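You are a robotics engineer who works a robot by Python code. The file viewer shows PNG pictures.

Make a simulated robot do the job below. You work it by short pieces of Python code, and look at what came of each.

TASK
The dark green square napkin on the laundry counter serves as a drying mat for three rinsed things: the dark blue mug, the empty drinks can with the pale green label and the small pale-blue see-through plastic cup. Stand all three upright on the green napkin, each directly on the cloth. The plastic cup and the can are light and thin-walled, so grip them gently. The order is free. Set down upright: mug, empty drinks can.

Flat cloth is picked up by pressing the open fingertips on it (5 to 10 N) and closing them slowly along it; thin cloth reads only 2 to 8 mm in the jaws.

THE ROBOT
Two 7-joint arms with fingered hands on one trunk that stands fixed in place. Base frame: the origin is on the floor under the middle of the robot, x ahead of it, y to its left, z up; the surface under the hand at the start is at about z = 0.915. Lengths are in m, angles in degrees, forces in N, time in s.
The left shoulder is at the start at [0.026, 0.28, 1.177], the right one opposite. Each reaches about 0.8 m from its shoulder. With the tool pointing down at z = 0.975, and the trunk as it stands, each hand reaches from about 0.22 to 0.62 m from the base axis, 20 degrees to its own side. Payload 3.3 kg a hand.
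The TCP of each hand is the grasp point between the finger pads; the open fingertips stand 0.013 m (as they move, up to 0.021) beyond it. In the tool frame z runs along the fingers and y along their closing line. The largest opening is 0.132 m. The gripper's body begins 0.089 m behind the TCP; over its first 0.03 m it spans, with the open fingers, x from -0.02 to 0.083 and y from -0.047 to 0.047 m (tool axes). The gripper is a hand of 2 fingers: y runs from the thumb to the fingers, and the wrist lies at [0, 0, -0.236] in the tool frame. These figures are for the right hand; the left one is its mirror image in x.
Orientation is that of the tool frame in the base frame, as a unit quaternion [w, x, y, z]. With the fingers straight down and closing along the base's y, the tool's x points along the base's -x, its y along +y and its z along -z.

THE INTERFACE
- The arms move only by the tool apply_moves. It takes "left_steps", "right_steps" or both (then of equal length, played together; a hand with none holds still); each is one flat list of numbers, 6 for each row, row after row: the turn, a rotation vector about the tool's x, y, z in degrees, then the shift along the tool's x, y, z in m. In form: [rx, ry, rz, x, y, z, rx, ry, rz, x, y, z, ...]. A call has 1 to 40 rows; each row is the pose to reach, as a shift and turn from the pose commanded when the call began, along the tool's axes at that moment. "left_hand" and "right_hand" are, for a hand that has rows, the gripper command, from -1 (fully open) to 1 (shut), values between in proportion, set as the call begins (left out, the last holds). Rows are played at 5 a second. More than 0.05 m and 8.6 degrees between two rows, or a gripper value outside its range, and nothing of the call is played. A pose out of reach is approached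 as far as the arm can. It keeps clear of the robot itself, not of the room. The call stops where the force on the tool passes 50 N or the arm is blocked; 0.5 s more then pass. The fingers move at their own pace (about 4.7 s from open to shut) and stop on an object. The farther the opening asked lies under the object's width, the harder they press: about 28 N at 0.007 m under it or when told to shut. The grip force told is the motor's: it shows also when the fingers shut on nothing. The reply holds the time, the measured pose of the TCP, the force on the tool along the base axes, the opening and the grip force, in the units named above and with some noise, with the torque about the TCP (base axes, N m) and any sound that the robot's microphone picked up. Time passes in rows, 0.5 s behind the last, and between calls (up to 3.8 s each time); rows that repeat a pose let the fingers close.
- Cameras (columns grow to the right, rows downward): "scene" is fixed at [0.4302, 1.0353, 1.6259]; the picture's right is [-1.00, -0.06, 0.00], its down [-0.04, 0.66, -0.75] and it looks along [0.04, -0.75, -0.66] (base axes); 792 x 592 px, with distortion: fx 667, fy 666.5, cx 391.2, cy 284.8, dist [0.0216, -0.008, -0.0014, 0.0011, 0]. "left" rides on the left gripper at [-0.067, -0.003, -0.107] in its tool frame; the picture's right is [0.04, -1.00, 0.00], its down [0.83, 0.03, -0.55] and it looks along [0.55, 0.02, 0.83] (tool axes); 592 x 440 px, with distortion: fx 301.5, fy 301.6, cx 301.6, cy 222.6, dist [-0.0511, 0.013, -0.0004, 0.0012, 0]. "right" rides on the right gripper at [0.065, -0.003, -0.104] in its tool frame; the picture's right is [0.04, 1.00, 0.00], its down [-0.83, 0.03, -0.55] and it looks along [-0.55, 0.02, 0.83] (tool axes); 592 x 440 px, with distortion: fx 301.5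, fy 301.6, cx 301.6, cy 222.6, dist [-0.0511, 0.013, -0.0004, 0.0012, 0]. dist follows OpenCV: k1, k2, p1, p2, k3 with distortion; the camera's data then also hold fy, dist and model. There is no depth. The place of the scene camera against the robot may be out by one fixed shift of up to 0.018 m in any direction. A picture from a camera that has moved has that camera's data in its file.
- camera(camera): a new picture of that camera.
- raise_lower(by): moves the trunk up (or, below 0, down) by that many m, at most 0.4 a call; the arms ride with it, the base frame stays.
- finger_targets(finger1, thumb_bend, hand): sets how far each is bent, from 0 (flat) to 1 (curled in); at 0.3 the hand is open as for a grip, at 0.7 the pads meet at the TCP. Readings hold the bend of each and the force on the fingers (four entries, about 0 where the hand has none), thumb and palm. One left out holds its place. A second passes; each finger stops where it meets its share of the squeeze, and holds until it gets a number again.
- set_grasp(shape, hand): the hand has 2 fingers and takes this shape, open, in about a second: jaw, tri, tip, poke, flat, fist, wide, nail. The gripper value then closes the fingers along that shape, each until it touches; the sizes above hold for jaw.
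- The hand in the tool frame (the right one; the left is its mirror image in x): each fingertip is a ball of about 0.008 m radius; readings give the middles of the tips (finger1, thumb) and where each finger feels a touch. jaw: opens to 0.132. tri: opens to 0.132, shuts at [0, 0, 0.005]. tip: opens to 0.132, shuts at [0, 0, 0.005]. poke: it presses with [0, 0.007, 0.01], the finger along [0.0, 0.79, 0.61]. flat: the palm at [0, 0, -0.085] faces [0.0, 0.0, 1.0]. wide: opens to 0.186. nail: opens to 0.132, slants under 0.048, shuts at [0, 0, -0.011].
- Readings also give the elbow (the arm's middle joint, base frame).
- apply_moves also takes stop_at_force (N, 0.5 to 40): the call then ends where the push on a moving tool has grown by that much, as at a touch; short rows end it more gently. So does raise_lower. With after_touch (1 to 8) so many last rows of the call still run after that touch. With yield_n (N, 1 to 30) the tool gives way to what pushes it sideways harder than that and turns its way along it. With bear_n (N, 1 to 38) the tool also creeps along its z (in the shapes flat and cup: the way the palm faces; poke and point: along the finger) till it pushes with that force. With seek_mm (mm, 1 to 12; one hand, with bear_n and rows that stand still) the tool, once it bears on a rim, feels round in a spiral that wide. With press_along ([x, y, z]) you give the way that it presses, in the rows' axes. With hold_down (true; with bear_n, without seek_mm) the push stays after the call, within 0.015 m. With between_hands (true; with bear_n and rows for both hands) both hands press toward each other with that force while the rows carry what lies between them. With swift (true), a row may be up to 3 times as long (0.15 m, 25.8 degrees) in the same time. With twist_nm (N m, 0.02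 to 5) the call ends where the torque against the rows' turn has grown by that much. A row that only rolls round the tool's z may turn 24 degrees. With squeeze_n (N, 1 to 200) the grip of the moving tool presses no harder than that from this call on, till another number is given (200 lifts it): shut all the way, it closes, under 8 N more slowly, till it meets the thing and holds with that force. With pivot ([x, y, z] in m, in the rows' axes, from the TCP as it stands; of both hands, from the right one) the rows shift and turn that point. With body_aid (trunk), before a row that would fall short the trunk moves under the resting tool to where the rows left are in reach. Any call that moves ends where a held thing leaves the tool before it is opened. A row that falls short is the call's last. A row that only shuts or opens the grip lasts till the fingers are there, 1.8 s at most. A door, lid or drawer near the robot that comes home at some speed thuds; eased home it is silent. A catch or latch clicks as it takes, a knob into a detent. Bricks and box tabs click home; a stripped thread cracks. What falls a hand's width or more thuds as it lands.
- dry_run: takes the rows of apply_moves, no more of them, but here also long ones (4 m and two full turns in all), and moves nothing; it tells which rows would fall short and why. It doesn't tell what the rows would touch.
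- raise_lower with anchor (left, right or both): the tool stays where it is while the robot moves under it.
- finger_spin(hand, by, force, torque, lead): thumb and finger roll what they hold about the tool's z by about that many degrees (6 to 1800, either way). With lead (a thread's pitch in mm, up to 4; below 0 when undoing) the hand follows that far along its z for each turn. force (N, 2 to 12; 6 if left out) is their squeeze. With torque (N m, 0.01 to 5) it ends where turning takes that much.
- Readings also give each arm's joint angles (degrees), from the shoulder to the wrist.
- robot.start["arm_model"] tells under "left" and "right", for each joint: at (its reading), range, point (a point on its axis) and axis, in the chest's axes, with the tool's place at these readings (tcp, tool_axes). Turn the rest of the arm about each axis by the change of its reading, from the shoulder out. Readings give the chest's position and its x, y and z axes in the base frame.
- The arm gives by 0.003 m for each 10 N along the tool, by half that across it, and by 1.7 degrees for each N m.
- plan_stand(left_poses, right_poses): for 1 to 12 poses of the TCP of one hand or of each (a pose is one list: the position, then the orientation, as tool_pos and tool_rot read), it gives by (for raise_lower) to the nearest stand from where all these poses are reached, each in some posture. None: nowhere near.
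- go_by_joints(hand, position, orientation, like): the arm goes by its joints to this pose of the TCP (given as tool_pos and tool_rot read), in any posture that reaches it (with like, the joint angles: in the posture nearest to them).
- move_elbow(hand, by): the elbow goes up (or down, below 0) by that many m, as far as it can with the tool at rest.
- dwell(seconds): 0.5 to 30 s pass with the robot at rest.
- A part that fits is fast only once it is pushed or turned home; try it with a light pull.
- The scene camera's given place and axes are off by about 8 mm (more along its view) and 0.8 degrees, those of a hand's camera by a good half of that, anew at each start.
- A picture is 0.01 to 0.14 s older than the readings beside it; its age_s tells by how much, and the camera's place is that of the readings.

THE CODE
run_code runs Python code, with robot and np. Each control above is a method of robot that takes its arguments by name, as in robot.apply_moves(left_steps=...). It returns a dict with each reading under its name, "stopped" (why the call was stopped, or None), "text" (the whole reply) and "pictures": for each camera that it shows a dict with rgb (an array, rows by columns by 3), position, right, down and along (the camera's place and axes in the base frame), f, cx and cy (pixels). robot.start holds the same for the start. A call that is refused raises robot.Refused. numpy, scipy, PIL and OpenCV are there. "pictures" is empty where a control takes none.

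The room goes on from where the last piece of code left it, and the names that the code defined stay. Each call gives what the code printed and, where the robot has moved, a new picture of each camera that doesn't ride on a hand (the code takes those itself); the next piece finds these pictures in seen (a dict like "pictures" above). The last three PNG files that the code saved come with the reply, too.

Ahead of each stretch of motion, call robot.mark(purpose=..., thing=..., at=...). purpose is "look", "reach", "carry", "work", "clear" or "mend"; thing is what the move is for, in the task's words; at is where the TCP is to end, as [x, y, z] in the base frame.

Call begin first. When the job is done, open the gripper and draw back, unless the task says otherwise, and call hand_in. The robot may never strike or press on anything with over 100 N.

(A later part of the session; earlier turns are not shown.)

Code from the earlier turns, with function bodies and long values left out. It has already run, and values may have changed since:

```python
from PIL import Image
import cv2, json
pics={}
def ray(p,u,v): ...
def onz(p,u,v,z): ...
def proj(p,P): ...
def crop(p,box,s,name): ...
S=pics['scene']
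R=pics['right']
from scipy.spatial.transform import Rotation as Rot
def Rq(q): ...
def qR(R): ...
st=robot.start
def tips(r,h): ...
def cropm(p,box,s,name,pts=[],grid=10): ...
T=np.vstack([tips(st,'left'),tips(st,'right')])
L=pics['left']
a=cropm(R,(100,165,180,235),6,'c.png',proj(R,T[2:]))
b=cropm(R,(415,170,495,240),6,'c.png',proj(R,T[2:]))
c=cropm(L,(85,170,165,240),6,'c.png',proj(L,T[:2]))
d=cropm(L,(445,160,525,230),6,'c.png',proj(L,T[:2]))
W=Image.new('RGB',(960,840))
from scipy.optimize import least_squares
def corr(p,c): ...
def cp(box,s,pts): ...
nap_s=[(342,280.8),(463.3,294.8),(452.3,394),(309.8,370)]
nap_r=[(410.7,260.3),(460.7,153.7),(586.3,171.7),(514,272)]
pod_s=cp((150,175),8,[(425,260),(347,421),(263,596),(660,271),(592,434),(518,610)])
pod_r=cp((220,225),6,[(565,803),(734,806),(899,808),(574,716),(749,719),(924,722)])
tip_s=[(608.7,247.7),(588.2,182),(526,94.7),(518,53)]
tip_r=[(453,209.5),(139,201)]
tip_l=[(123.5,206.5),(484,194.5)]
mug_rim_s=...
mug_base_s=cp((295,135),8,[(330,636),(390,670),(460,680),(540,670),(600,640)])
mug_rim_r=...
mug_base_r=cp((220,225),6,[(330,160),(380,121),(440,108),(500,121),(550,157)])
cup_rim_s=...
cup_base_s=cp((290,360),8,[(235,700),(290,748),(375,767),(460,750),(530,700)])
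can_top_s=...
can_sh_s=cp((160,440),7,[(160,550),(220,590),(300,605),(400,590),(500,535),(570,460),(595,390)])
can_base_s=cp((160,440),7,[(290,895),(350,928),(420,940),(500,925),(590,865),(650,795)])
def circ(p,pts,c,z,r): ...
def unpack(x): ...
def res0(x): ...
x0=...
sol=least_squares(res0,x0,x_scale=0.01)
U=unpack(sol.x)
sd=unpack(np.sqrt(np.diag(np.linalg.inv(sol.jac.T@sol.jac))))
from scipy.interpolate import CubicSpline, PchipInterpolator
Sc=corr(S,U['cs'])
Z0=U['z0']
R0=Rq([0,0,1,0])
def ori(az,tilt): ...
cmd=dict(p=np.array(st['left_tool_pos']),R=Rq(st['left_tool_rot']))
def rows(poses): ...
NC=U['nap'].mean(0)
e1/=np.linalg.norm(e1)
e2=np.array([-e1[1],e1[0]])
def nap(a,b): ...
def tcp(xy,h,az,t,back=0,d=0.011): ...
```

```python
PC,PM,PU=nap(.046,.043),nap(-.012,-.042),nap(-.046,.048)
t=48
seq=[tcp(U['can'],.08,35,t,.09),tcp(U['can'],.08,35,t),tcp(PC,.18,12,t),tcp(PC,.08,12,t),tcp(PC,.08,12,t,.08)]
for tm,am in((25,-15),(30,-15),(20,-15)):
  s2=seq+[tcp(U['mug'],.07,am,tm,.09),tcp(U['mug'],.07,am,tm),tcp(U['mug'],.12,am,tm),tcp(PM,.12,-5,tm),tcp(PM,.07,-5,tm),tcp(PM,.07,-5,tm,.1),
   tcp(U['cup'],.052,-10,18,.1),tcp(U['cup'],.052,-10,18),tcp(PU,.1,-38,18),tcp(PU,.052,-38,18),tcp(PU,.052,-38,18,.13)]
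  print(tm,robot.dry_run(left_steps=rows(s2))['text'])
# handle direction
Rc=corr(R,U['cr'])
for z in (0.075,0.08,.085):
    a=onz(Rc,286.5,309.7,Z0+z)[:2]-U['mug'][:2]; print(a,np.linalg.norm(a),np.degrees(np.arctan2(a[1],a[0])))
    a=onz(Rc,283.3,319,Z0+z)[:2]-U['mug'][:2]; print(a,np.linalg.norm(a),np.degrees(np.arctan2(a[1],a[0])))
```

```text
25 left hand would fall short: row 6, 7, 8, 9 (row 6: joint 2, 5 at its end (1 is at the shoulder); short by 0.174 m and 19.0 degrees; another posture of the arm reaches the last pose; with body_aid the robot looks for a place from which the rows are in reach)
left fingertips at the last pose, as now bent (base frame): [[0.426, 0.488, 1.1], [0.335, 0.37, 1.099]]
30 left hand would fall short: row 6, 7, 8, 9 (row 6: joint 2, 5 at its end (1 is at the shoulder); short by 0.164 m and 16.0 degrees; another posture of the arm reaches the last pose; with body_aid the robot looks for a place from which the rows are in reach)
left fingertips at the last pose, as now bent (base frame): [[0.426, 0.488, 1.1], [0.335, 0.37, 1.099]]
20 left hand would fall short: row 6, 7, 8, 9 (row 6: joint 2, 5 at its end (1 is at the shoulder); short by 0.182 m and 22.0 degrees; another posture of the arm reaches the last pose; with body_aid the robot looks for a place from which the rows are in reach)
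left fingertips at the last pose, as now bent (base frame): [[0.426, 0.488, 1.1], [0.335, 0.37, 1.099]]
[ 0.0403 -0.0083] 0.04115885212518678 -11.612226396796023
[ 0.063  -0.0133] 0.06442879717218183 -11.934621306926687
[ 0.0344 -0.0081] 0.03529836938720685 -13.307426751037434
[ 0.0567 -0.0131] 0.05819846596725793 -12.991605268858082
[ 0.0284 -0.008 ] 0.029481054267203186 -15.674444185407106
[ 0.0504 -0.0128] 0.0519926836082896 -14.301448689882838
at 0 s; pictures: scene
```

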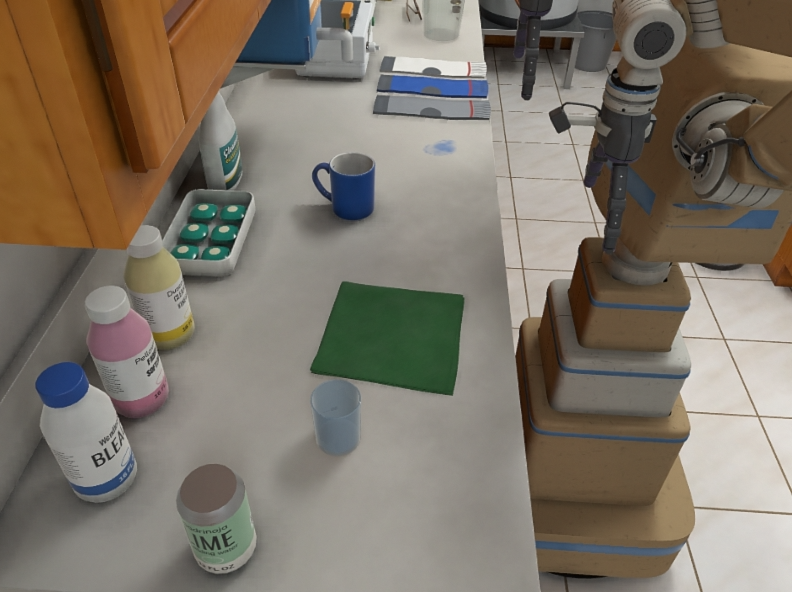

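```python
AM=st['arm_model']
CP=np.array(st['chest position']); CA=np.array(st['chest axes']).T
def fk(h,q,CP=CP,CA=CA):
    m=AM[h]; M=np.eye(3); t=np.zeros(3); pts=[];axs=[]
    for i in range(7):
        p=np.array(m['point'][i]); a=np.array(m['axis'][i]); a=a/np.linalg.norm(a)
        pts.append(M@p+t); axs.append(M@a)
        Ri=cv2.Rodrigues(a*np.radians(q[i]-m['at'][i]))[0]
        t=t+M@(p-Ri@p); M=M@Ri
    P=M@np.array(m['tcp'])+t; A=M@np.array(m['tool_axes']).T
    return CP+CA@P, Rot.from_matrix(CA@A), CP+np.array(pts)@CA.T
for h in ('left','right'):
    p,Rr,pts=fk(h,st[h+'_joint angles']); print(p,qR(Rr)); print(pts)
def ik(h,p,Rr,q0,w=1e-4):
    rg=np.array(AM[h]['range']); q0=np.clip(q0,rg[:,0]+1,rg[:,1]-1)
    def f(q):
        a,b,_=fk(h,q); return np.r_[(a-p),(b*Rr.inv()).as_rotvec()*.2,w*np.radians(q-q0)]
    s=least_squares(f,q0,bounds=(rg[:,0],rg[:,1]),max_nfev=60)
    return s.x,np.linalg.norm(s.fun[:6])
rng=np.random.default_rng(0)
def sols(h,p,Rr,n=25):
    rg=np.array(AM[h]['range']);o=[]
    for i in range(n):
        q,e=ik(h,p,Rr,rng.uniform(rg[:,0],rg[:,1]))
        if e<.002:o.append(q)
    return sorted(o,key=lambda q:q[1])
for n,ps in dict(canpre=tcp(U['can'],.08,35,50,.09),mug=tcp(U['mug'],.07,-15,35)).items():
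    print(n)
    for q in sols('left',*ps): print(np.round(q),fk('left',q)[2][3])
```

```text
[0.1879 0.2888 1.1112] [0.00108954662748055, -0.00022749018222216347, 0.9999993706306313, -0.00014097767461176267]
[[0.0271 0.2137 1.1781]
 [0.0271 0.2797 1.1781]
 [0.0186 0.3373 1.2433]
 [0.0172 0.457  1.4107]
 [0.1251 0.2912 1.3813]
 [0.1874 0.2888 1.3475]
 [0.1876 0.2888 1.2926]]
[0.2794 0.042  1.1929] [0.0009789838175637024, 0.0002907428930368395, 0.9999990160117456, 0.0009617872923346072]
[[ 0.0272 -0.2147  1.1781]
 [ 0.0272 -0.2807  1.1781]
 [ 0.0481 -0.253   1.2583]
 [ 0.115  -0.1695  1.4341]
 [ 0.251  -0.0229  1.4383]
 [ 0.2789  0.0415  1.4293]
 [ 0.279   0.0416  1.3743]]
canpre
[112.   2.  99.  76.  50. -14. -45.] [0.3014 0.3196 1.272 ]
[ 91.   4.  65.  70.  68. -36. -22.] [0.3162 0.3241 1.1871]
[136.  17. 142.  81.  13.   1. -79.] [0.2393 0.3808 1.3525]
[ 54.  27.  16.  80.  27. -86.  67.] [0.2465 0.4173 1.0418]
[ 53.  32.  25.  79. -36. -86. 121.] [0.2308 0.4435 1.0465]
[ 55.  36.  23.  75. -54. -83. 139.] [0.2266 0.4592 1.0614]
[ 61.  48.   4.  68. -73. -69. 171.] [0.207  0.4978 1.1027]
[ 61.  49.   2.  68. -73. -68. 172.] [0.2058 0.4996 1.1049]
[ 61.  49.   2.  68. -73. -68. 172.] [0.2056 0.4998 1.1053]
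[ 61.  49.   2.  68. -73. -68. 172.] [0.2056 0.4999 1.1054]
[  77.   62.  -40.   69.  -72.  -46. -166.] [0.179  0.5293 1.1612]
[  88.   65.  -59.   70.  -69.  -38. -159.] [0.172  0.5339 1.1825]
[ 109.   66.  -94.   72.  -62.  -27. -149.] [0.1639 0.535  1.2194]
[ -48.  119.   47.   75.  -52.  -16. -136.] [0.1611 0.5249 1.2651]
[ -36.  132.   11.   79.  -34.   -5. -118.] [0.1714 0.491  1.3201]
[ -35.  136.    4.   80.  -29.   -3. -114.] [0.1767 0.4793 1.3311]
mug
[  48.  -20.  -12.   90.  -32. -107.  124.] [0.241  0.1733 1.0091]
[  47.  -19.  -15.   91.  -25. -106.  120.] [0.2416 0.1779 1.007 ]
[  47.  -18.  -18.   92.  -17. -106.  116.] [0.2427 0.1834 1.0053]
[  47.  -18.  -18.   92.  -17. -106.  116.] [0.2428 0.1836 1.0052]
[  47.  -17.  -18.   92.  -17. -106.  115.] [0.2428 0.1838 1.0052]
[  48.  -16.  -23.   92.   -7. -106.  109.] [0.2451 0.1907 1.0044]
[  48.  -15.  -24.   92.   -4. -106.  108.] [0.2458 0.1923 1.0044]
[ 136.  -12. -147.   91.  -23.    7.  -88.] [0.2445 0.2041 1.3589]
[  51.  -11.  -35.   91.   26. -106.   90.] [0.2573 0.2077 1.0123]
[  53.  -10.  -38.   90.   34. -107.   85.] [0.2614 0.2107 1.0169]
[  53.  -10.  -39.   90.   37. -107.   83.] [0.2628 0.2116 1.0185]
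[  97.    5.  -78.   79.  -83.  -27. -126.] [0.3179 0.2789 1.2107]
[ 105.    6.  -92.   82.  -74.  -18. -120.] [0.3123 0.2808 1.2437]
[ 104.    6.  -91.   81.  -75.  -18. -121.] [0.313  0.281  1.2406]
at 0 s; pictures: none, as the robot has not moved
```

```python
q0=np.array(st['left_joint angles'])
pre=tcp(U['can'],.08,32,50,.13)
print(pre[0])
for like in ([88,65,-59,70,-69,-38,-159],[109,66,-94,72,-62,-27,-149],[130,60,-125,80,-50,-15,-135]):
    q1,e=ik('left',*pre,np.array(like,float)); print('target',np.round(q1),e)
    for s in np.linspace(0,1,9):
        p,Rr,pts=fk('left',q0+(q1-q0)*s); print(round(s,2),p,Rr.apply([0,0,1]),Rr.apply([0,1,0]),'elb',pts[3])
# follow sequence
q=q1
for ps in s2:
    q,e=ik('left',*ps,q); print(np.round(q),round(e,4),fk('left',q)[2][[3,5]].ravel())
```

```text
[0.5249 0.6321 1.0872]
target [  90.   70.  -57.   79.  -77.  -36. -154.] 2.3642888076692033e-08
0.0 [0.1879 0.2888 1.1112] [ 0.0022 -0.0003 -1.    ] [-0.0005  1.     -0.0003] elb [0.0172 0.457  1.4107]
0.12 [0.2673 0.3058 1.1547] [ 0.324  -0.1963 -0.9255] [-0.0677  0.9709 -0.2296] elb [-0.01   0.493  1.375]
0.25 [0.3305 0.3586 1.1986] [ 0.5907 -0.2597 -0.764 ] [-0.1071  0.9132 -0.3932] elb [-0.0235  0.5234  1.332 ]
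0.38 [0.3768 0.4318 1.2207] [ 0.7644 -0.2146 -0.608 ] [-0.1549  0.8542 -0.4963] elb [-0.0218  0.5469  1.2868]
0.5 [0.4129 0.505  1.2121] [ 0.8476 -0.1109 -0.5189] [-0.2274  0.8077 -0.544 ] elb [-0.0049  0.5628  1.2448]
0.62 [0.4455 0.5622 1.1785] [ 0.8599  0.0074 -0.5104] [-0.3213  0.7848 -0.5299] elb [0.025  0.5705 1.211 ]
0.75 [0.4766 0.5982 1.1352] [ 0.8205  0.1236 -0.5581] [-0.4188  0.7945 -0.4398] elb [0.0641 0.5697 1.1893]
0.88 [0.504  0.6179 1.0997] [ 0.7453  0.2493 -0.6184] [-0.4949  0.8284 -0.2624] elb [0.1078 0.5609 1.1823]
1.0 [0.5249 0.6321 1.0872] [ 0.6496  0.4059 -0.6428] [-0.5299  0.848   0.    ] elb [0.1507 0.5447 1.1905]
target [ 114.   71.  -92.   81.  -70.  -27. -148.] 2.055754464877573e-08
0.0 [0.1879 0.2888 1.1112] [ 0.0022 -0.0003 -1.    ] [-0.0005  1.     -0.0003] elb [0.0172 0.457  1.4107]
0.12 [0.261  0.3122 1.1511] [ 0.3083 -0.2055 -0.9288] [-0.1113  0.9619 -0.2498] elb [-0.0189  0.4935  1.3725]
0.25 [0.3191 0.3678 1.186 ] [ 0.5639 -0.2846 -0.7753] [-0.1669  0.8801 -0.4445] elb [-0.0373  0.5244  1.3251]
0.38 [0.3638 0.4364 1.1954] [ 0.7287 -0.2647 -0.6316] [-0.2066  0.7943 -0.5713] elb [-0.0359  0.5482  1.2759]
0.5 [0.4036 0.4975 1.1753] [ 0.808  -0.193  -0.5567] [-0.2572  0.7345 -0.628 ] elb [-0.0158  0.5639  1.2329]
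0.62 [0.4432 0.5399 1.1365] [ 0.8229 -0.1008 -0.5592] [-0.3254  0.7231 -0.6092] elb [0.0187 0.5711 1.2031]
0.75 [0.4803 0.5671 1.097 ] [ 0.7923  0.0143 -0.6099] [-0.4013  0.7652 -0.5034] elb [0.061  0.5701 1.1909]
0.88 [0.5094 0.5931 1.075 ] [ 0.7316  0.1778 -0.6581] [-0.4702  0.8306 -0.2984] elb [0.1033 0.5615 1.1979]
1.0 [0.5249 0.6321 1.0872] [ 0.6496  0.4059 -0.6428] [-0.5299  0.848  -0.    ] elb [0.1383 0.5467 1.2226]
target [ 138.   68. -127.   84.  -61.  -19. -140.] 2.1207063142010198e-08
0.0 [0.1879 0.2888 1.1112] [ 0.0022 -0.0003 -1.    ] [-0.0005  1.     -0.0003] elb [0.0172 0.457  1.4107]
0.12 [0.2551 0.3163 1.1472] [ 0.293  -0.2307 -0.9279] [-0.15    0.9473 -0.2829] elb [-0.0268  0.4962  1.3674]
0.25 [0.3093 0.37   1.1722] [ 0.5358 -0.3431 -0.7715] [-0.2113  0.8302 -0.5159] elb [-0.0471  0.529   1.3122]
0.38 [0.3558 0.427  1.1683] [ 0.6872 -0.3633 -0.6292] [-0.234   0.7092 -0.665 ] elb [-0.0413  0.553   1.257 ]
0.5 [0.4032 0.4676 1.1373] [ 0.7561 -0.3331 -0.5633] [-0.2599  0.6372 -0.7255] elb [-0.0129  0.5674  1.2135]
0.62 [0.4513 0.4893 1.0945] [ 0.7682 -0.2672 -0.5817] [-0.3035  0.648  -0.6986] elb [0.0297 0.572  1.1908]
0.75 [0.4932 0.5091 1.0586] [ 0.7477 -0.1403 -0.649 ] [-0.3595  0.7363 -0.5732] elb [0.0749 0.568  1.1926]
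0.88 [0.5212 0.552  1.0489] [ 0.7113  0.0849 -0.6977] [-0.4279  0.8399 -0.334 ] elb [0.1113 0.5571 1.2175]
1.0 [0.5249 0.6321 1.0872] [ 0.6496  0.4059 -0.6428] [-0.5299  0.848  -0.    ] elb [0.1298 0.5413 1.2595]
[ 129.   60. -129.   71.  -55.  -14. -139.] 0.0 [0.1686 0.521  1.2641 0.4111 0.5455 1.2223]
[ 108.   47. -131.   39.  -39.    3. -142.] 0.0 [0.2373 0.4785 1.2221 0.4659 0.5839 1.1621]
[ 138.   55. -115.  120.  -76.  -17. -108.] 0.0 [0.1646 0.5044 1.3055 0.3259 0.3496 1.2621]
[ 124.   58. -121.  124.  -65.  -34. -108.] 0.0 [0.183  0.5131 1.2608 0.3259 0.3496 1.1621]
[ 138.   58. -118.  139.  -80.  -23.  -91.] 0.0 [0.1574 0.5134 1.2966 0.2678 0.3372 1.2156]
[ 129.   -5. -113.   63.  -71.   28. -124.] 0.0 [0.2635 0.2276 1.3425 0.4328 0.0724 1.3036]
[ 118.   -8. -118.   58.  -63.   22. -124.] 0.0 [0.2893 0.2144 1.2905 0.4625 0.0644 1.219 ]
[ 122.  -10. -117.   51.  -68.   29. -129.] 0.0 [0.2764 0.2023 1.3104 0.4625 0.0644 1.269 ]
[ 139.   45. -119.  113.  -73.   14. -119.] 0.0 [0.1897 0.4684 1.3318 0.3535 0.3178 1.269 ]
[ 132.   46. -121.  116.  -68.    6. -117.] 0.0 [0.2021 0.4743 1.309  0.3535 0.3178 1.219 ]
[ 147.   47. -116.  117.  -79.   22. -118.] 0.0 [0.1612 0.4765 1.3482 0.3195 0.3208 1.313 ]
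[ 145.   49. -147.   69.  -68.   31. -172.] 0.0183 [0.1662 0.4911 1.3251 0.3946 0.5379 1.2923]
[ 127.   48. -147.   61.  -54.   33. -172.] 0.0016 [0.2098 0.4841 1.2804 0.4358 0.5499 1.2033]
[ 154.   56. -147.  105.  -61.   27. -172.] 0.0072 [0.1312 0.5122 1.3222 0.3517 0.4429 1.2517]
[ 147.   59. -147.  107.  -57.   20. -172.] 0.0065 [0.1406 0.5206 1.2994 0.353  0.4433 1.2044]
[ 169.   56. -147.  107.  -74.   33. -172.] 0.0243 [0.0896 0.5134 1.3427 0.3097 0.4494 1.3233]
at 0 s; pictures: none, as the robot has not moved
```

```python
def show(r):
    for k in ['stopped','time','left_tool_pos','left_tool_rot','left_force','left_moment','left_gripper_width','left_grip_force','left_finger forces','left_fingertips','left_joint angles','left_elbow','chest position']: print(k,r.get(k))
    print([l for l in r['text'].split('\n') if not l.startswith(('left_','right_','chest','trunk','time'))])
g=tcp(U['can'],.08,32,50)
robot.mark(purpose='reach',thing='empty drinks can',at=[float(a) for a in g[0]])
r=robot.go_by_joints(hand='left',position=[float(a) for a in pre[0]],orientation=qR(pre[1]),like=[95,70,-64,79,-76,-34,-153])
show(r); cmd.update(p=pre[0],R=pre[1])
r1=robot.camera(camera='left'); L1=r1['pictures']['left']; S1=robot.camera(camera='scene')['pictures']['scene']
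def ring(c,z,rad,n=24):
    a=np.linspace(0,2*np.pi,n,endpoint=False); return np.c_[c[0]+rad*np.cos(a),c[1]+rad*np.sin(a),np.full(n,z)]
c=U['can'];u=U['cup']
PTS=np.vstack([ring(c,Z0+c[2],c[3]),ring(c,Z0+c[5],c[4]),ring(c,Z0+.008,c[4]),ring(u,Z0+u[2],u[3]),ring(u,Z0,u[4])])
cropm(L1,(0,0,592,440),2,'a.png',proj(corr(L1,U['cl']),PTS),grid=50)
```

```text
stopped None
time 3.6
left_tool_pos [0.5256, 0.6315, 1.0867]
left_tool_rot [0.404, -0.249, 0.872, 0.117]
left_force [0.8, -0.3, -0.1]
left_moment [0.02, -0.04, -0.02]
left_gripper_width 0.1317
left_grip_force 0.1
left_finger forces [0.0, 0.1, 0.0, 0.0, 0.0, 0.0]
left_fingertips [[0.0002, 0.0746, 0.0049], [-0.0001, -0.0747, 0.0048]]
left_joint angles [95.5, 70.3, -63.4, 80.5, -77.5, -34.4, -151.7]
left_elbow [0.1475, 0.546, 1.1979]
chest position [0.0098, 0.0032, 1.177]
[]
at 4 s; pictures: scene, a.png
```

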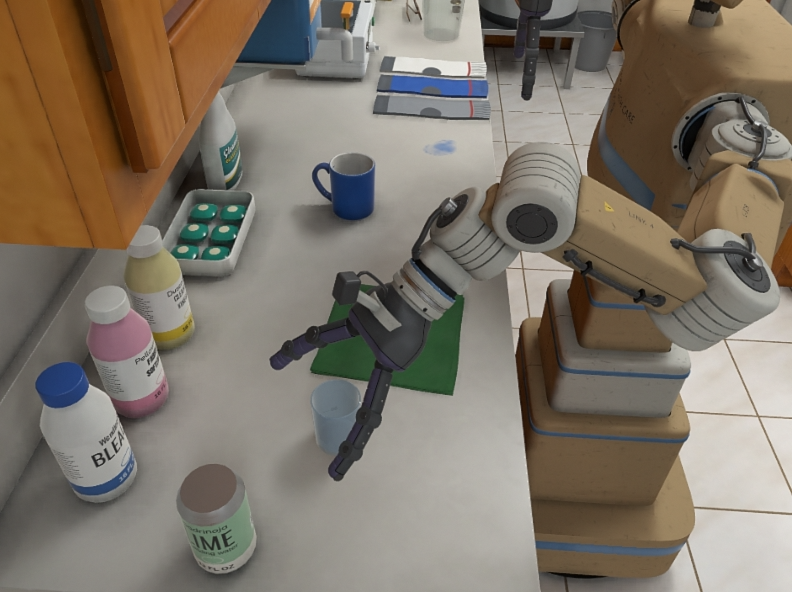

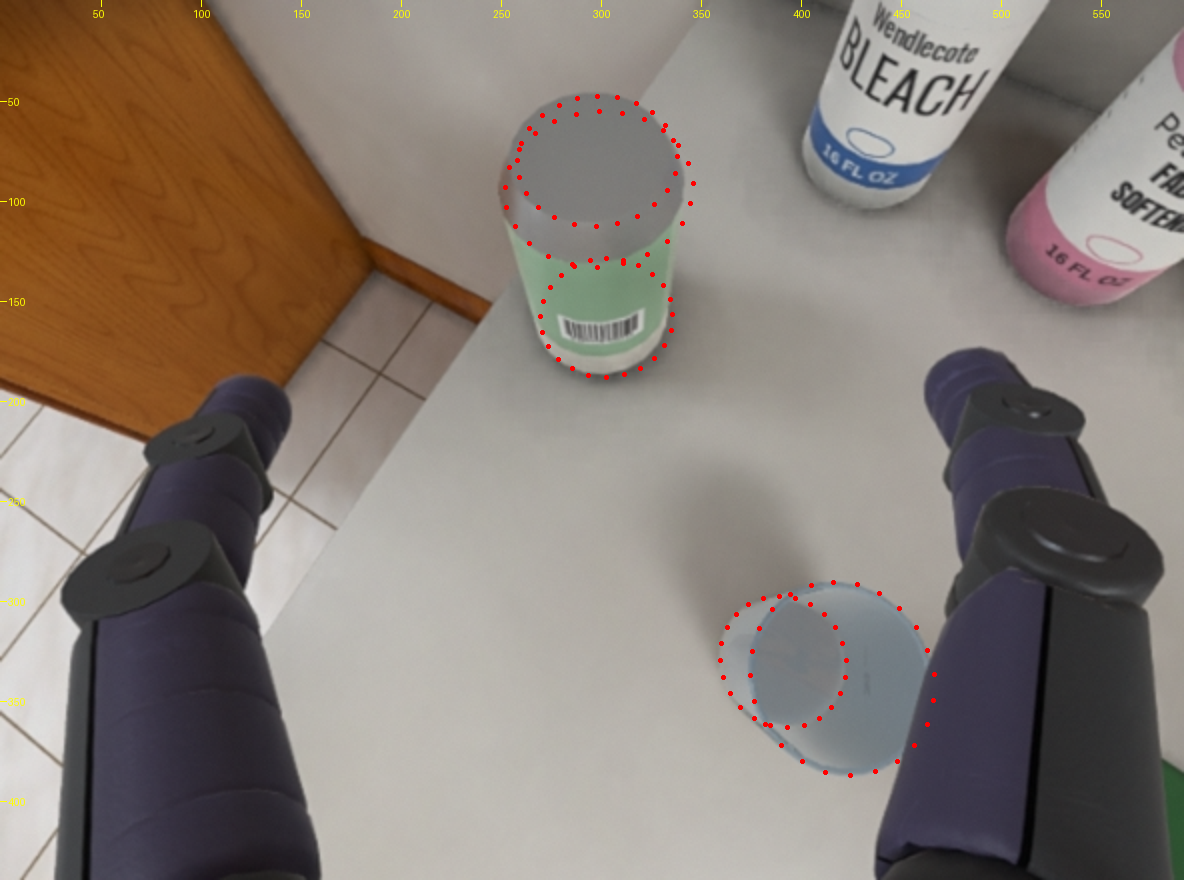

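```python
T1=tips(r1,'left')
cropm(L1,(230,30,370,200),6,'a.png')
cropm(L1,(345,275,485,400),6,'b.png')
cropm(S1,(255,335,375,495),6,'c.png',proj(Sc,T1)); print(proj(Sc,T1))
```

```text
Traceback (most recent call last):
  File "code11", line 2, in <module>
    T1=tips(r1,'left')
  File "code3", line 8, in tips
    def tips(r,h): return np.array(r[h+'_tool_pos'])+Rq(r[h+'_tool_rot']).apply(np.array(r[h+'_fingertips']))
                                   ~^^^^^^^^^^^^^^^
KeyError: 'left_tool_pos'
at 4 s; pictures: none, as the robot has not moved
```

```python
r1=r
T1=tips(r1,'left')
cropm(L1,(230,30,370,200),6,'a.png')
cropm(L1,(345,275,485,400),6,'b.png')
cropm(S1,(255,335,375,495),6,'c.png',proj(Sc,T1)); print(proj(Sc,T1))
```

```text
[[335.5832 473.0662]
 [275.6932 364.0602]]
at 4 s; pictures: a.png, b.png, c.png
```

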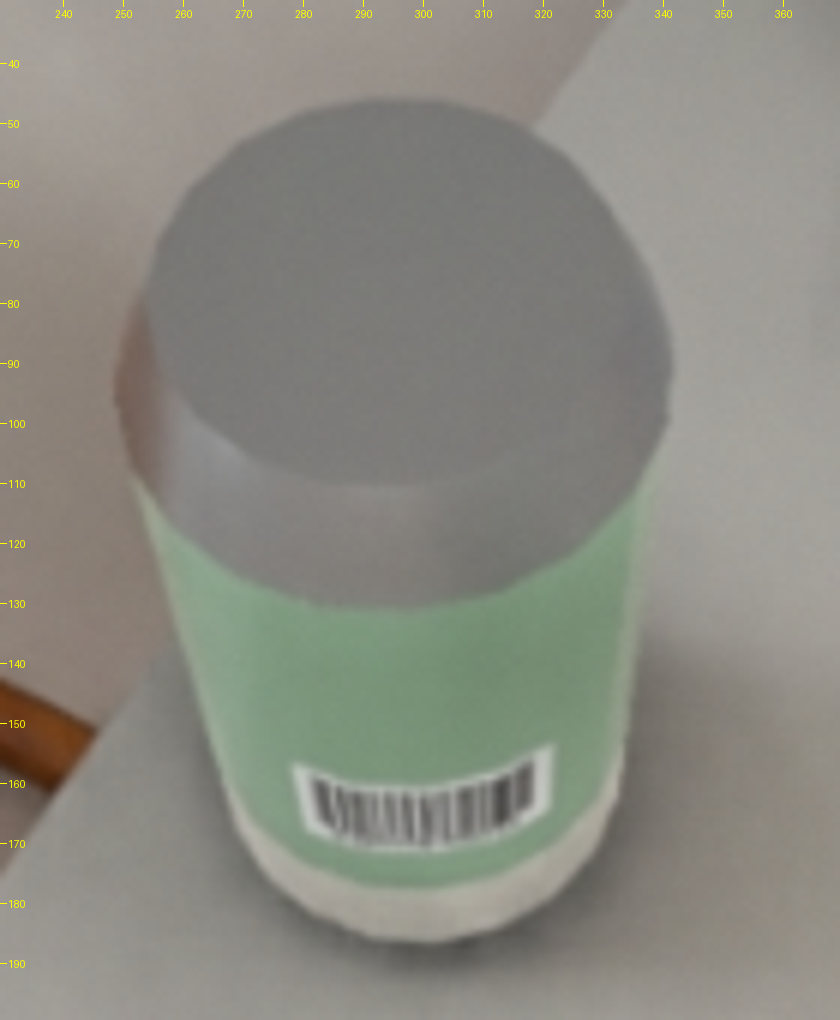

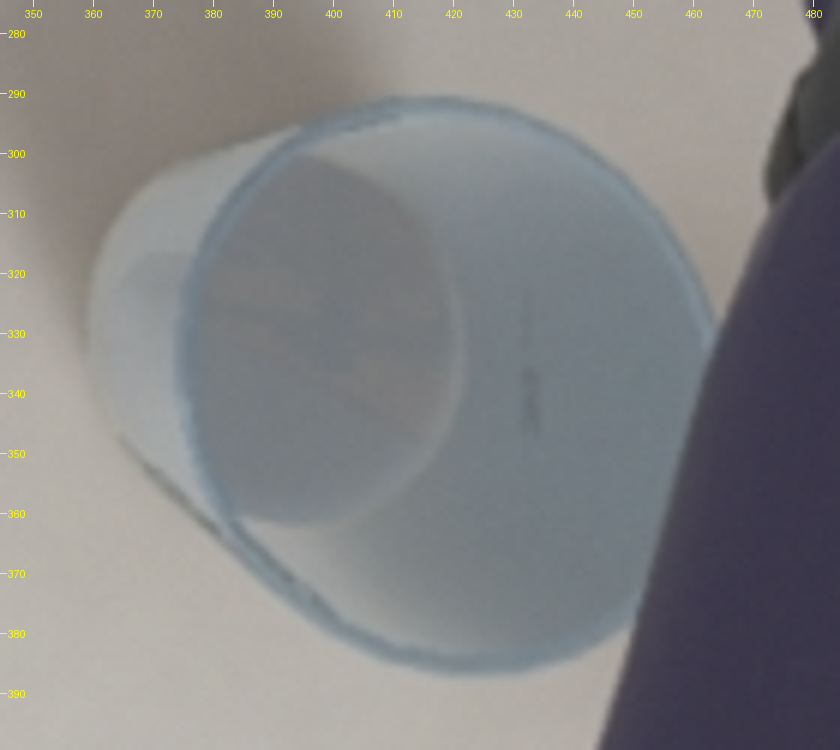

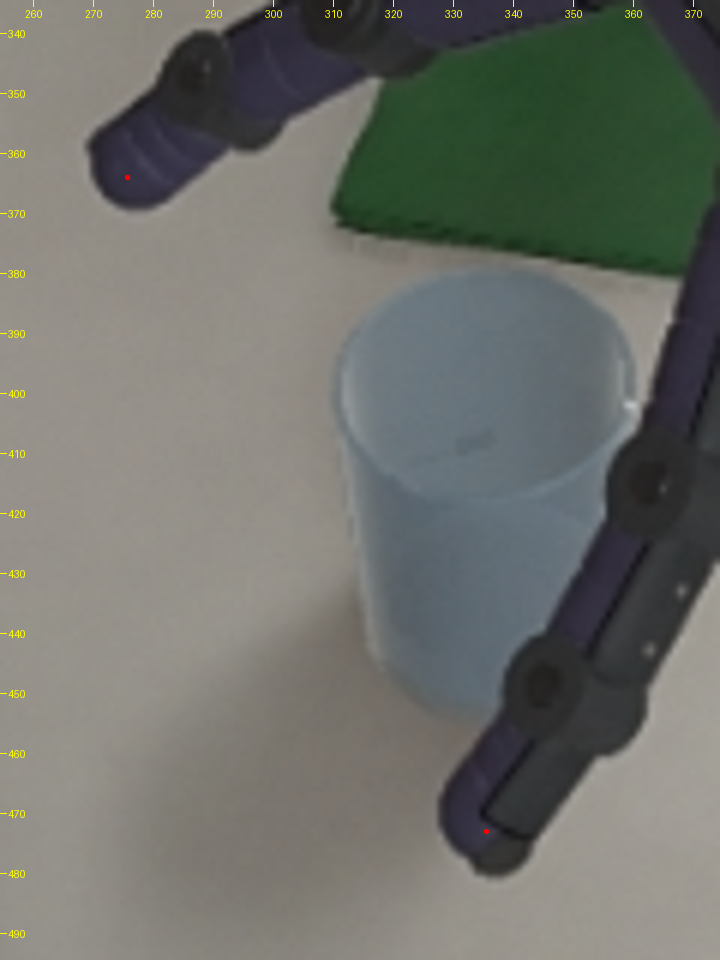

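```python
can_top_l=cp((230,30),6,[(147,295),(185,195),(245,140),(310,108),(395,96),(480,106),(560,150),(380,485),(260,460),(190,405)])
can_sh_l=cp((230,30),6,[(114,395),(170,525),(240,580),(320,605),(410,611),(490,595),(570,555),(635,490),(674,370)])
can_base_l=cp((230,30),6,[(260,875),(310,917),(370,937),(430,941),(500,926),(560,890),(600,845)])
cup_rim_l=cp((345,275),6,[(175,350),(190,255),(235,180),(310,120),(420,95),(520,110),(610,162),(680,245),(600,645),(540,670),(470,677),(390,662),(310,622),(215,520),(187,450)])
cup_base_l=cp((345,275),6,[(88,320),(100,250),(135,195),(95,390),(468,345),(450,440),(400,500)])
def res1(x):
    u=unpack(x); s=corr(S,u['cs']); l=corr(L1,u['cl']); z0=u['z0']
    o=[res0(x),(proj(s,T1)-[(335.5,471.5),(276.7,362)]).ravel()/1.5]
    m=u['cup'];o+=[circ(l,cup_rim_l,m[:2],z0+m[2],m[3])/.8,circ(l,cup_base_l,m[:2],z0+.001,m[4])/.8]
    m=u['can'];o+=[circ(l,can_top_l,m[:2],z0+m[2],m[3])/.8,circ(l,can_sh_l,m[:2],z0+m[5],m[4])/.8,circ(l,can_base_l,m[:2],z0+.008,m[4])/1]
    return np.concatenate(o)
sol=least_squares(res1,sol.x,x_scale=0.01); U=unpack(sol.x)
sd=unpack(np.sqrt(np.diag(np.linalg.inv(sol.jac.T@sol.jac))))
for k in ['cs','cl','z0','nap','mug','cup','can']: print(k,U[k],'+-',sd[k])
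print(sol.cost,len(sol.fun))
Sc=corr(S,U['cs']); Z0=U['z0']
NC=U['nap'].mean(0)
from scipy.spatial.transform import Slerp
def path(way,v=.035,w=6.,ease=True):
    """smooth path from commanded pose through waypoints -> list of poses"""
    W=[(cmd['p'],cmd['R'])]+list(way)
    P=np.array([a for a,b in W]); RV=np.array([(W[0][1].inv()*b).as_rotvec() for a,b in W])
    d=np.array([max(np.linalg.norm(P[i+1]-P[i])/v,np.degrees((W[i][1].inv()*W[i+1][1]).magnitude())/w,1e-3) for i in range(len(W)-1)])
    s=np.r_[0,np.cumsum(d)]
    fp=PchipInterpolator(s,P);fr=PchipInterpolator(s,RV)
    n=int(np.ceil(s[-1]))+(3 if ease else 0)
    k=np.arange(n)+.5; sp=np.minimum(1,np.minimum(k,n-k)/3) if ease else np.ones(n)
    ss=np.cumsum(sp)/sp.sum()*s[-1]
    return [(fp(a),W[0][1]*Rot.from_rotvec(fr(a))) for a in ss]
def go(poses,**kw):
    r=robot.apply_moves(left_steps=rows(poses),**kw)
    if r['stopped']: cmd.update(p=np.array(r['left_tool_pos']),R=Rq(r['left_tool_rot']))
    else: cmd.update(p=np.array(poses[-1][0]),R=poses[-1][1])
    show(r); print('err',np.array(r['left_tool_pos'])-poses[-1][0],np.degrees((Rq(r['left_tool_rot'])*poses[-1][1].inv()).as_rotvec())); return r
assert np.linalg.norm(U['can'][:2]-[.6165,.6893])<.008
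g=tcp(U['can'],.078,32,50,d=.005)
ps=path([g],v=.028)
dr=robot.dry_run(left_steps=rows(ps))['text'];print(dr)
if 'every row' in dr:
    robot.mark(purpose='reach',thing='empty drinks can',at=[float(a) for a in g[0]])
    r=go(ps,left_hand=-0.4)
    L2=robot.camera(camera='left')['pictures']['left']; c=U['can']
    cropm(L2,(0,0,592,440),2,'a.png',proj(corr(L2,U['cl']),np.vstack([ring(c,Z0+c[2],c[3]),ring(c,Z0+c[5],c[4]),ring(c,Z0+.008,c[4]),tips(r,'left')])),grid=50)
```

```text
cs [ 0.002   0.0102  0.0052 -0.0034  0.0103 -0.0169] +- [0.0027 0.0024 0.0022 0.0027 0.0032 0.0021]
cl [ 0.0013  0.0039  0.0071 -0.0007  0.0016  0.0017] +- [0.001  0.0009 0.0009 0.0042 0.0044 0.0031]
z0 0.9165886444039858 +- 0.0014307184975940522
nap [[0.5403 0.2439]
 [0.3488 0.2655]
 [0.3676 0.4611]
 [0.5624 0.4361]] +- [[0.0019 0.0021]
 [0.0015 0.0018]
 [0.0015 0.0019]
 [0.0017 0.002 ]]
mug [0.5447 0.0431 0.0946 0.039  0.036 ] +- [0.0012 0.0014 0.0009 0.0003 0.0009]
cup [0.512  0.5391 0.0751 0.0298 0.0282] +- [0.0007 0.0009 0.0009 0.0002 0.0004]
can [0.6159 0.6918 0.1188 0.0268 0.0331 0.1047] +- [0.0009 0.0008 0.0011 0.0002 0.0003 0.001 ]
16.701667208550212 205
every row is in reach
left fingertips at the last pose, as now bent (base frame): [[0.577, 0.755, 0.995], [0.656, 0.628, 0.995]]
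stopped None
time 5.7
left_tool_pos [0.6138, 0.6904, 0.9985]
left_tool_rot [0.404, -0.249, 0.873, 0.116]
left_force [0.1, -0.6, -0.1]
left_moment [-0.03, 0.0, 0.01]
left_gripper_width 0.0893
left_grip_force 0.1
left_finger forces [0.1, 0.0, 0.0, 0.1, 0.1, 0.1]
left_fingertips [[-0.0004, 0.0544, 0.0048], [0.0004, -0.0551, 0.0051]]
left_joint angles [93.8, 53.4, -85.5, 37.0, -45.0, -14.7, -173.1]
left_elbow [0.2222, 0.4959, 1.1853]
chest position [0.0103, 0.0032, 1.177]
["left joints allow a turn about the tool's z of: [30.0, -360.0]"]
err [0.0011 0.0006 0.0007] [-0.0994  0.3049 -0.1254]
at 6 s; pictures: scene, a.png
```

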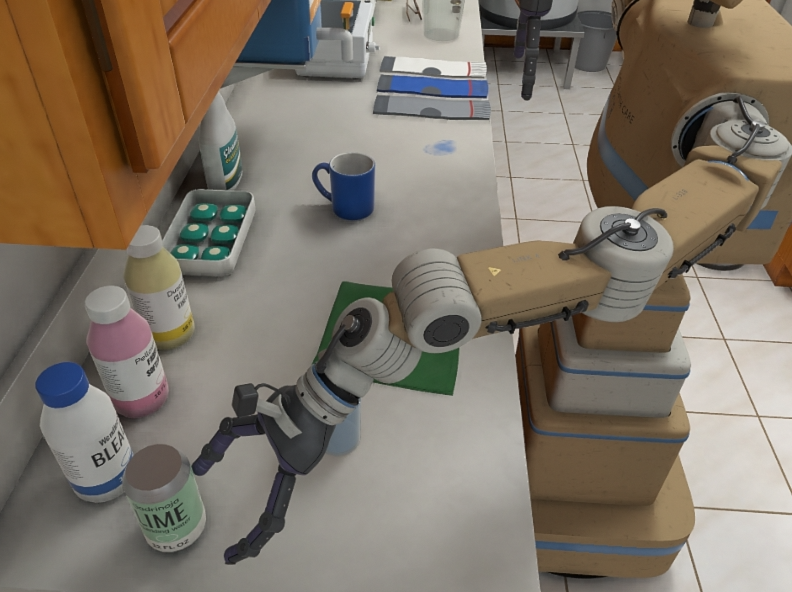

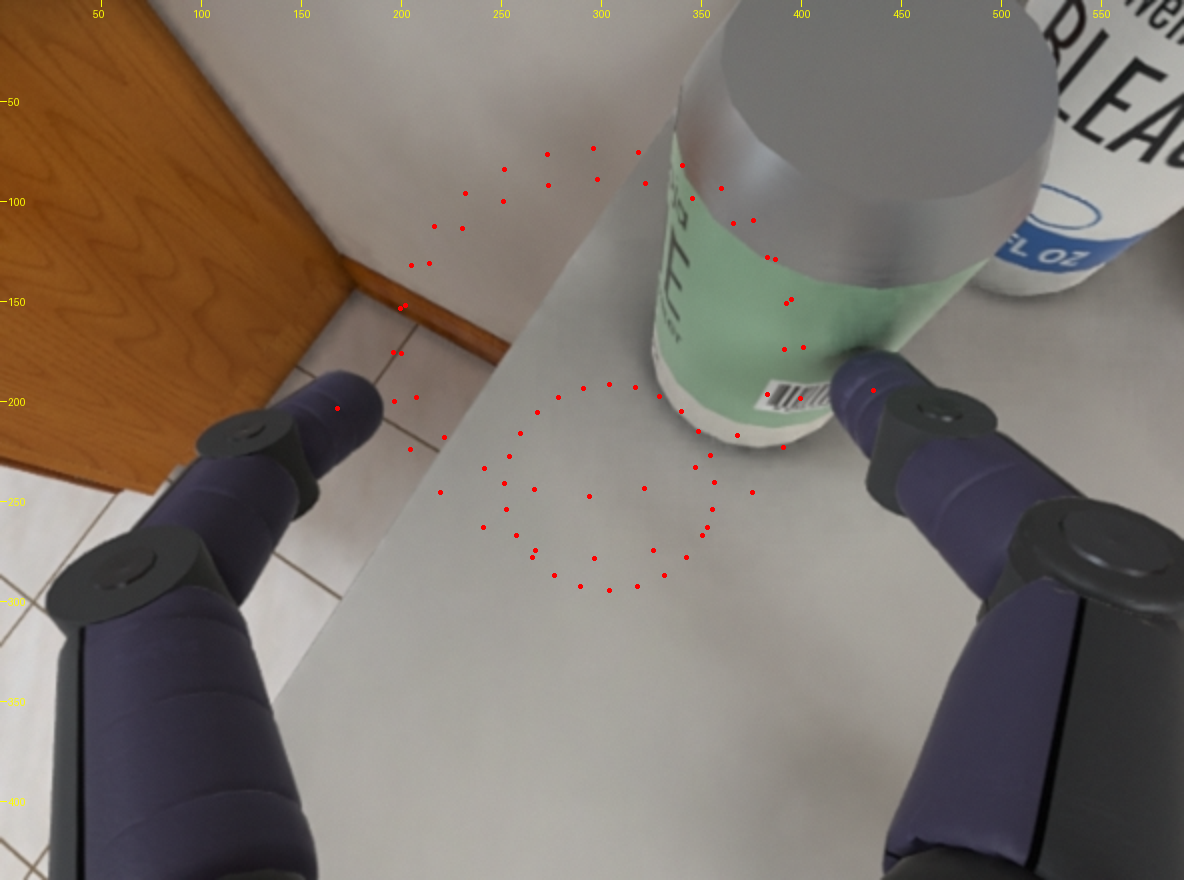

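```python
print(r['text'])
for p_,R_ in ps: print(p_,np.degrees((R_*g[1].inv()).magnitude()))
r2=r
L2=robot.camera(camera='left')['pictures']['left']; S2=robot.camera(camera='scene')['pictures']['scene']
cropm(L2,(310,0,550,240),4,'a.png')
cropm(S2,(110,425,250,575),7,'b.png')
D=np.abs(S2['rgb'].astype(int)-S1['rgb'].astype(int)).clip(0,85)*3
Image.fromarray(D.astype(np.uint8)).save('c.png')
```

```text
time: 5.7
left_tool_pos: [0.6138, 0.6904, 0.9985]
left_tool_rot: [0.404, -0.249, 0.873, 0.116]
left_force: [0.1, -0.6, -0.1]
left_moment: [-0.03, 0.0, 0.01]
left_gripper_width: 0.0893
left_grip_force: 0.1
left_shape: jaw
left_bend: [0.42, 0.43]
left_finger forces: [0.1, 0.0, 0.0, 0.1, 0.1, 0.1]
left_fingertips: [[-0.0004, 0.0544, 0.0048], [0.0004, -0.0551, 0.0051]]
left_joint angles: [93.8, 53.4, -85.5, 37.0, -45.0, -14.7, -173.1]
left_elbow: [0.2222, 0.4959, 1.1853]
right_tool_pos: [0.2801, 0.0456, 1.1906]
right_tool_rot: [-0.001, -0.001, 1.0, -0.001]
right_force: [0.1, 0.3, -0.4]
right_moment: [0.02, 0.01, -0.03]
right_gripper_width: 0.1318
right_grip_force: 0.1
right_shape: jaw
right_bend: [0.3, 0.3]
right_finger forces: [0.1, 0.0, 0.0, 0.0, 0.0, 0.0]
right_fingertips: [[0.0002, 0.0739, 0.0045], [-0.0003, -0.0739, 0.0051]]
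right_joint angles: [167.6, -18.1, -134.9, 74.4, 17.0, 82.4, 154.7]
right_elbow: [0.1104, -0.1725, 1.434]
left joints allow a turn about the tool's z of: [30.0, -360.0]
trunk travel left (down, up): [-0.459, 0.302]
chest position: [0.0103, 0.0032, 1.177]
chest axes: [[0.9994, -0.0001, -0.0338], [0.0, 1.0, -0.0028], [0.0338, 0.0028, 0.9994]]
[0.5278 0.634  1.0842] 0.0
[0.5366 0.6398 1.0753] 0.0
[0.5512 0.6494 1.0604] 0.0
[0.5688 0.6609 1.0425] 0.0
[0.5863 0.6725 1.0246] 0.0
[0.601  0.6821 1.0097] 0.0
[0.6097 0.6879 1.0008] 0.0
[0.6127 0.6898 0.9978] 0.0
at 6 s; pictures: a.png, b.png, c.png
```

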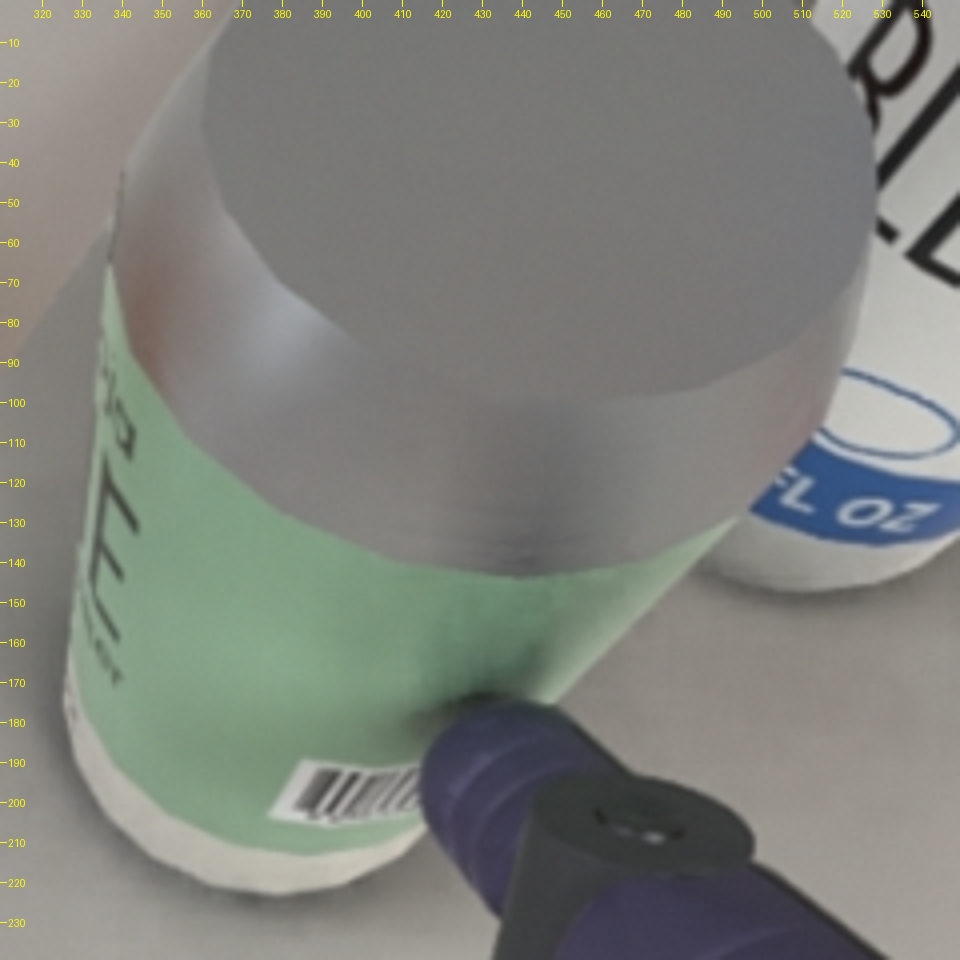

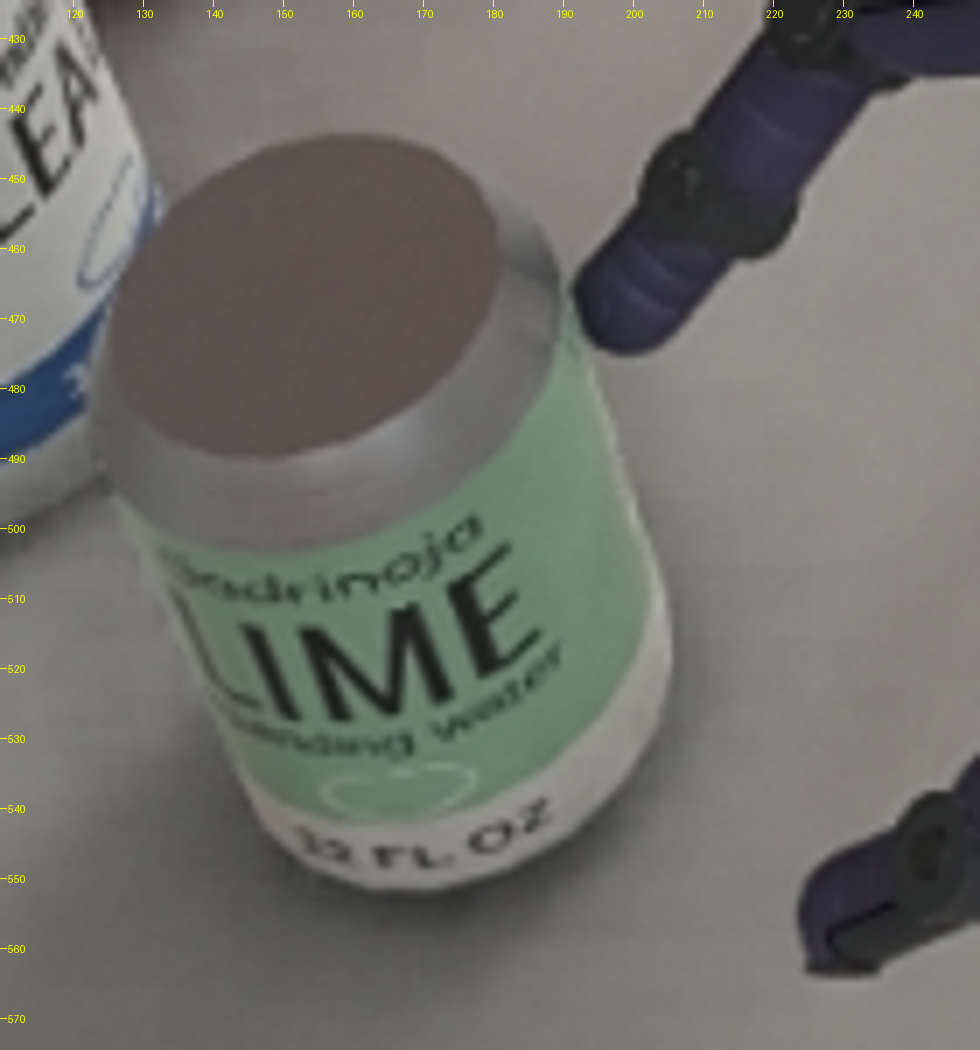

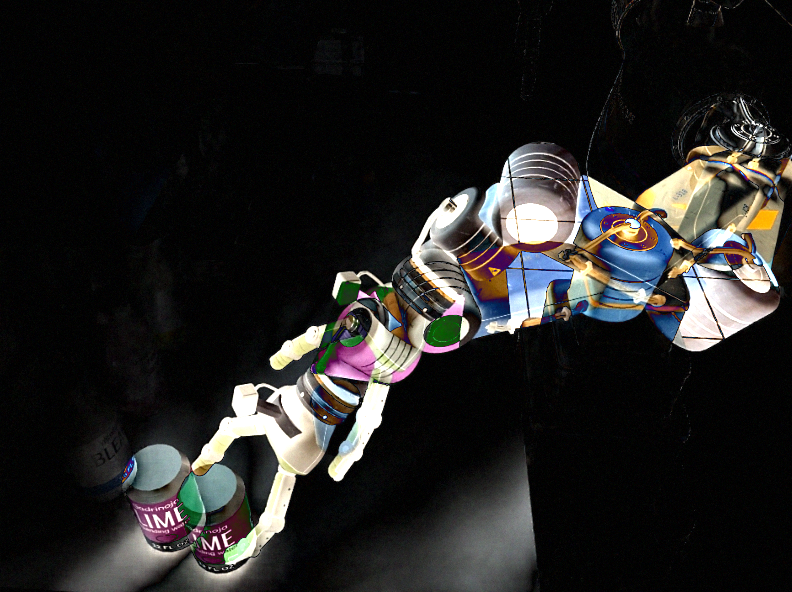

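```python
c=U['can'].copy(); l2=corr(L2,U['cl'])
ts=cp((110,425),7,[(108,350),(135,255),(200,180),(290,138),(360,132),(440,155),(490,210),(500,265),(470,345),(400,415),(275,460),(180,445),(125,400)])
ss_=cp((110,425),7,[(130,510),(200,545),(290,553),(400,522),(490,455),(545,380)])
bs=cp((110,425),7,[(275,843),(340,880),(410,891),(490,878),(580,830),(645,760)])
tl=cp((310,0),4,[(203,125),(222,205),(278,282),(360,340),(600,402),(700,387),(800,338),(862,265),(878,190),(850,75)])
sl=cp((310,0),4,[(110,265),(130,350),(185,437),(280,512),(395,562),(520,578),(650,560),(740,515)])
bl=cp((310,0),4,[(72,735),(100,800),(150,855),(215,885),(280,895),(350,884),(410,848)])
fs=lambda x:np.r_[circ(Sc,ts,x,Z0+c[2],c[3]),circ(Sc,ss_,x,Z0+c[5],c[4]),circ(Sc,bs,x,Z0+.008,c[4])]
fl=lambda x:np.r_[circ(l2,tl,x,Z0+c[2],c[3]),circ(l2,sl,x,Z0+c[5],c[4]),circ(l2,bl,x,Z0+.008,c[4])]
for f in (fs,fl):
    s=least_squares(f,[.68,.67]); print(s.x,np.round(s.fun,1))
CAN=s.x
print('in tool',cmd['R'].inv().apply(np.r_[CAN,Z0+.078]-cmd['p']), 'tip gaps',np.linalg.norm(tips(r2,'left')[:,:2]-CAN,axis=1)-.033-.008)
q2=np.array(r2['left_joint angles'])
for az in (22,27,32):
  for t in (55,60,65):
    g=tcp(CAN,.075,az,t,d=.003); a=tcp(CAN,.082,az,t,back=.04,d=.003)
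    q,e=ik('left',*g,q2)
    print(az,t,np.round(q),round(e,4),robot.dry_run(left_steps=rows([a,g,tcp(CAN-[.03,.04],.17,az,t),tcp(PC,.17,15,t),tcp(PC,.075,15,t),tcp(PC,.11,15,t,.05)]))['text'].split('\n')[0])
```

```text
[0.6762 0.6725] [-0.  -0.4  0.2  0.2 -0.  -0.2 -0.2 -0.  -0.   0.2  0.3  0.1  0.1  0.1
 -0.1 -0.1 -0.1 -0.4 -0.1  0.  -0.3 -0.3 -0.1  0.2  0.5]
[0.6772 0.6728] [-0.1  0.6  0.8  0.2  0.3  0.2  0.2  0.2 -0.4 -0.6 -0.1  0.1  0.4  0.1
  0.3 -0.1  0.2  0.1 -1.4 -1.7 -1.1 -1.3 -0.9 -0.3  0.1]
in tool [-0.0269 -0.0486  0.0371] tip gaps [0.0695 0.0004]
22 55 [  91.   36. -147.   11.   -8.   24. -128.] 0.0058 left hand would fall short: row 2 (row 2: joint 3 at its end (1 is at the shoulder); short by 0.009 m and 0.0 degrees; another posture of the arm reaches the last pose; with body_aid the robot looks for a place from which the rows are in reach)
22 60 [  89.   39. -117.   14.  -17.   14. -156.] 0.0 every row is in reach
22 65 [  85.   48.  -96.   30.  -16.   -1. -172.] 0.0 left hand would fall short: row 6 (row 6: joint 4, 5 at its end (1 is at the shoulder); short by 0.013 m and 0.0 degrees; the last pose is in reach with the trunk moved by 0.05 m; with body_aid the robot looks for a place from which the rows are in reach)
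27 55 [  92.   34. -147.   11.  -14.   21. -127.] 0.0046 left hand would fall short: row 2 (row 2: joint 3 at its end (1 is at the shoulder); short by 0.007 m and 0.0 degrees; another posture of the arm reaches the last pose; with body_aid the robot looks for a place from which the rows are in reach)
27 60 [  88.   39. -100.   15.  -25.    2. -169.] 0.0 every row is in reach
27 65 [  84.   48.  -91.   33.  -18.  -10. -172.] 0.0 left hand would fall short: row 6 (row 6: joint 4, 5 at its end (1 is at the shoulder); short by 0.015 m and 0.0 degrees; the last pose is in reach with the trunk moved by 0.05 m; with body_aid the robot looks for a place from which the rows are in reach)
32 55 [  92.   32. -147.   11.  -19.   18. -124.] 0.0054 left hand would fall short: row 2 (row 2: joint 3 at its end (1 is at the shoulder); short by 0.009 m and 0.0 degrees; another posture of the arm reaches the last pose; with body_aid the robot looks for a place from which the rows are in reach)
32 60 [  88.   36.  -93.   13.  -26.   -5. -172.] 0.0 every row is in reach
32 65 [  84.   46.  -88.   33.  -19.  -17. -171.] 0.0 left hand would fall short: row 6 (row 6: joint 4, 5 at its end (1 is at the shoulder); short by 0.015 m and 0.0 degrees; the last pose is in reach with the trunk moved by 0.05 m; with body_aid the robot looks for a place from which the rows are in reach)
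at 6 s; pictures: scene
```

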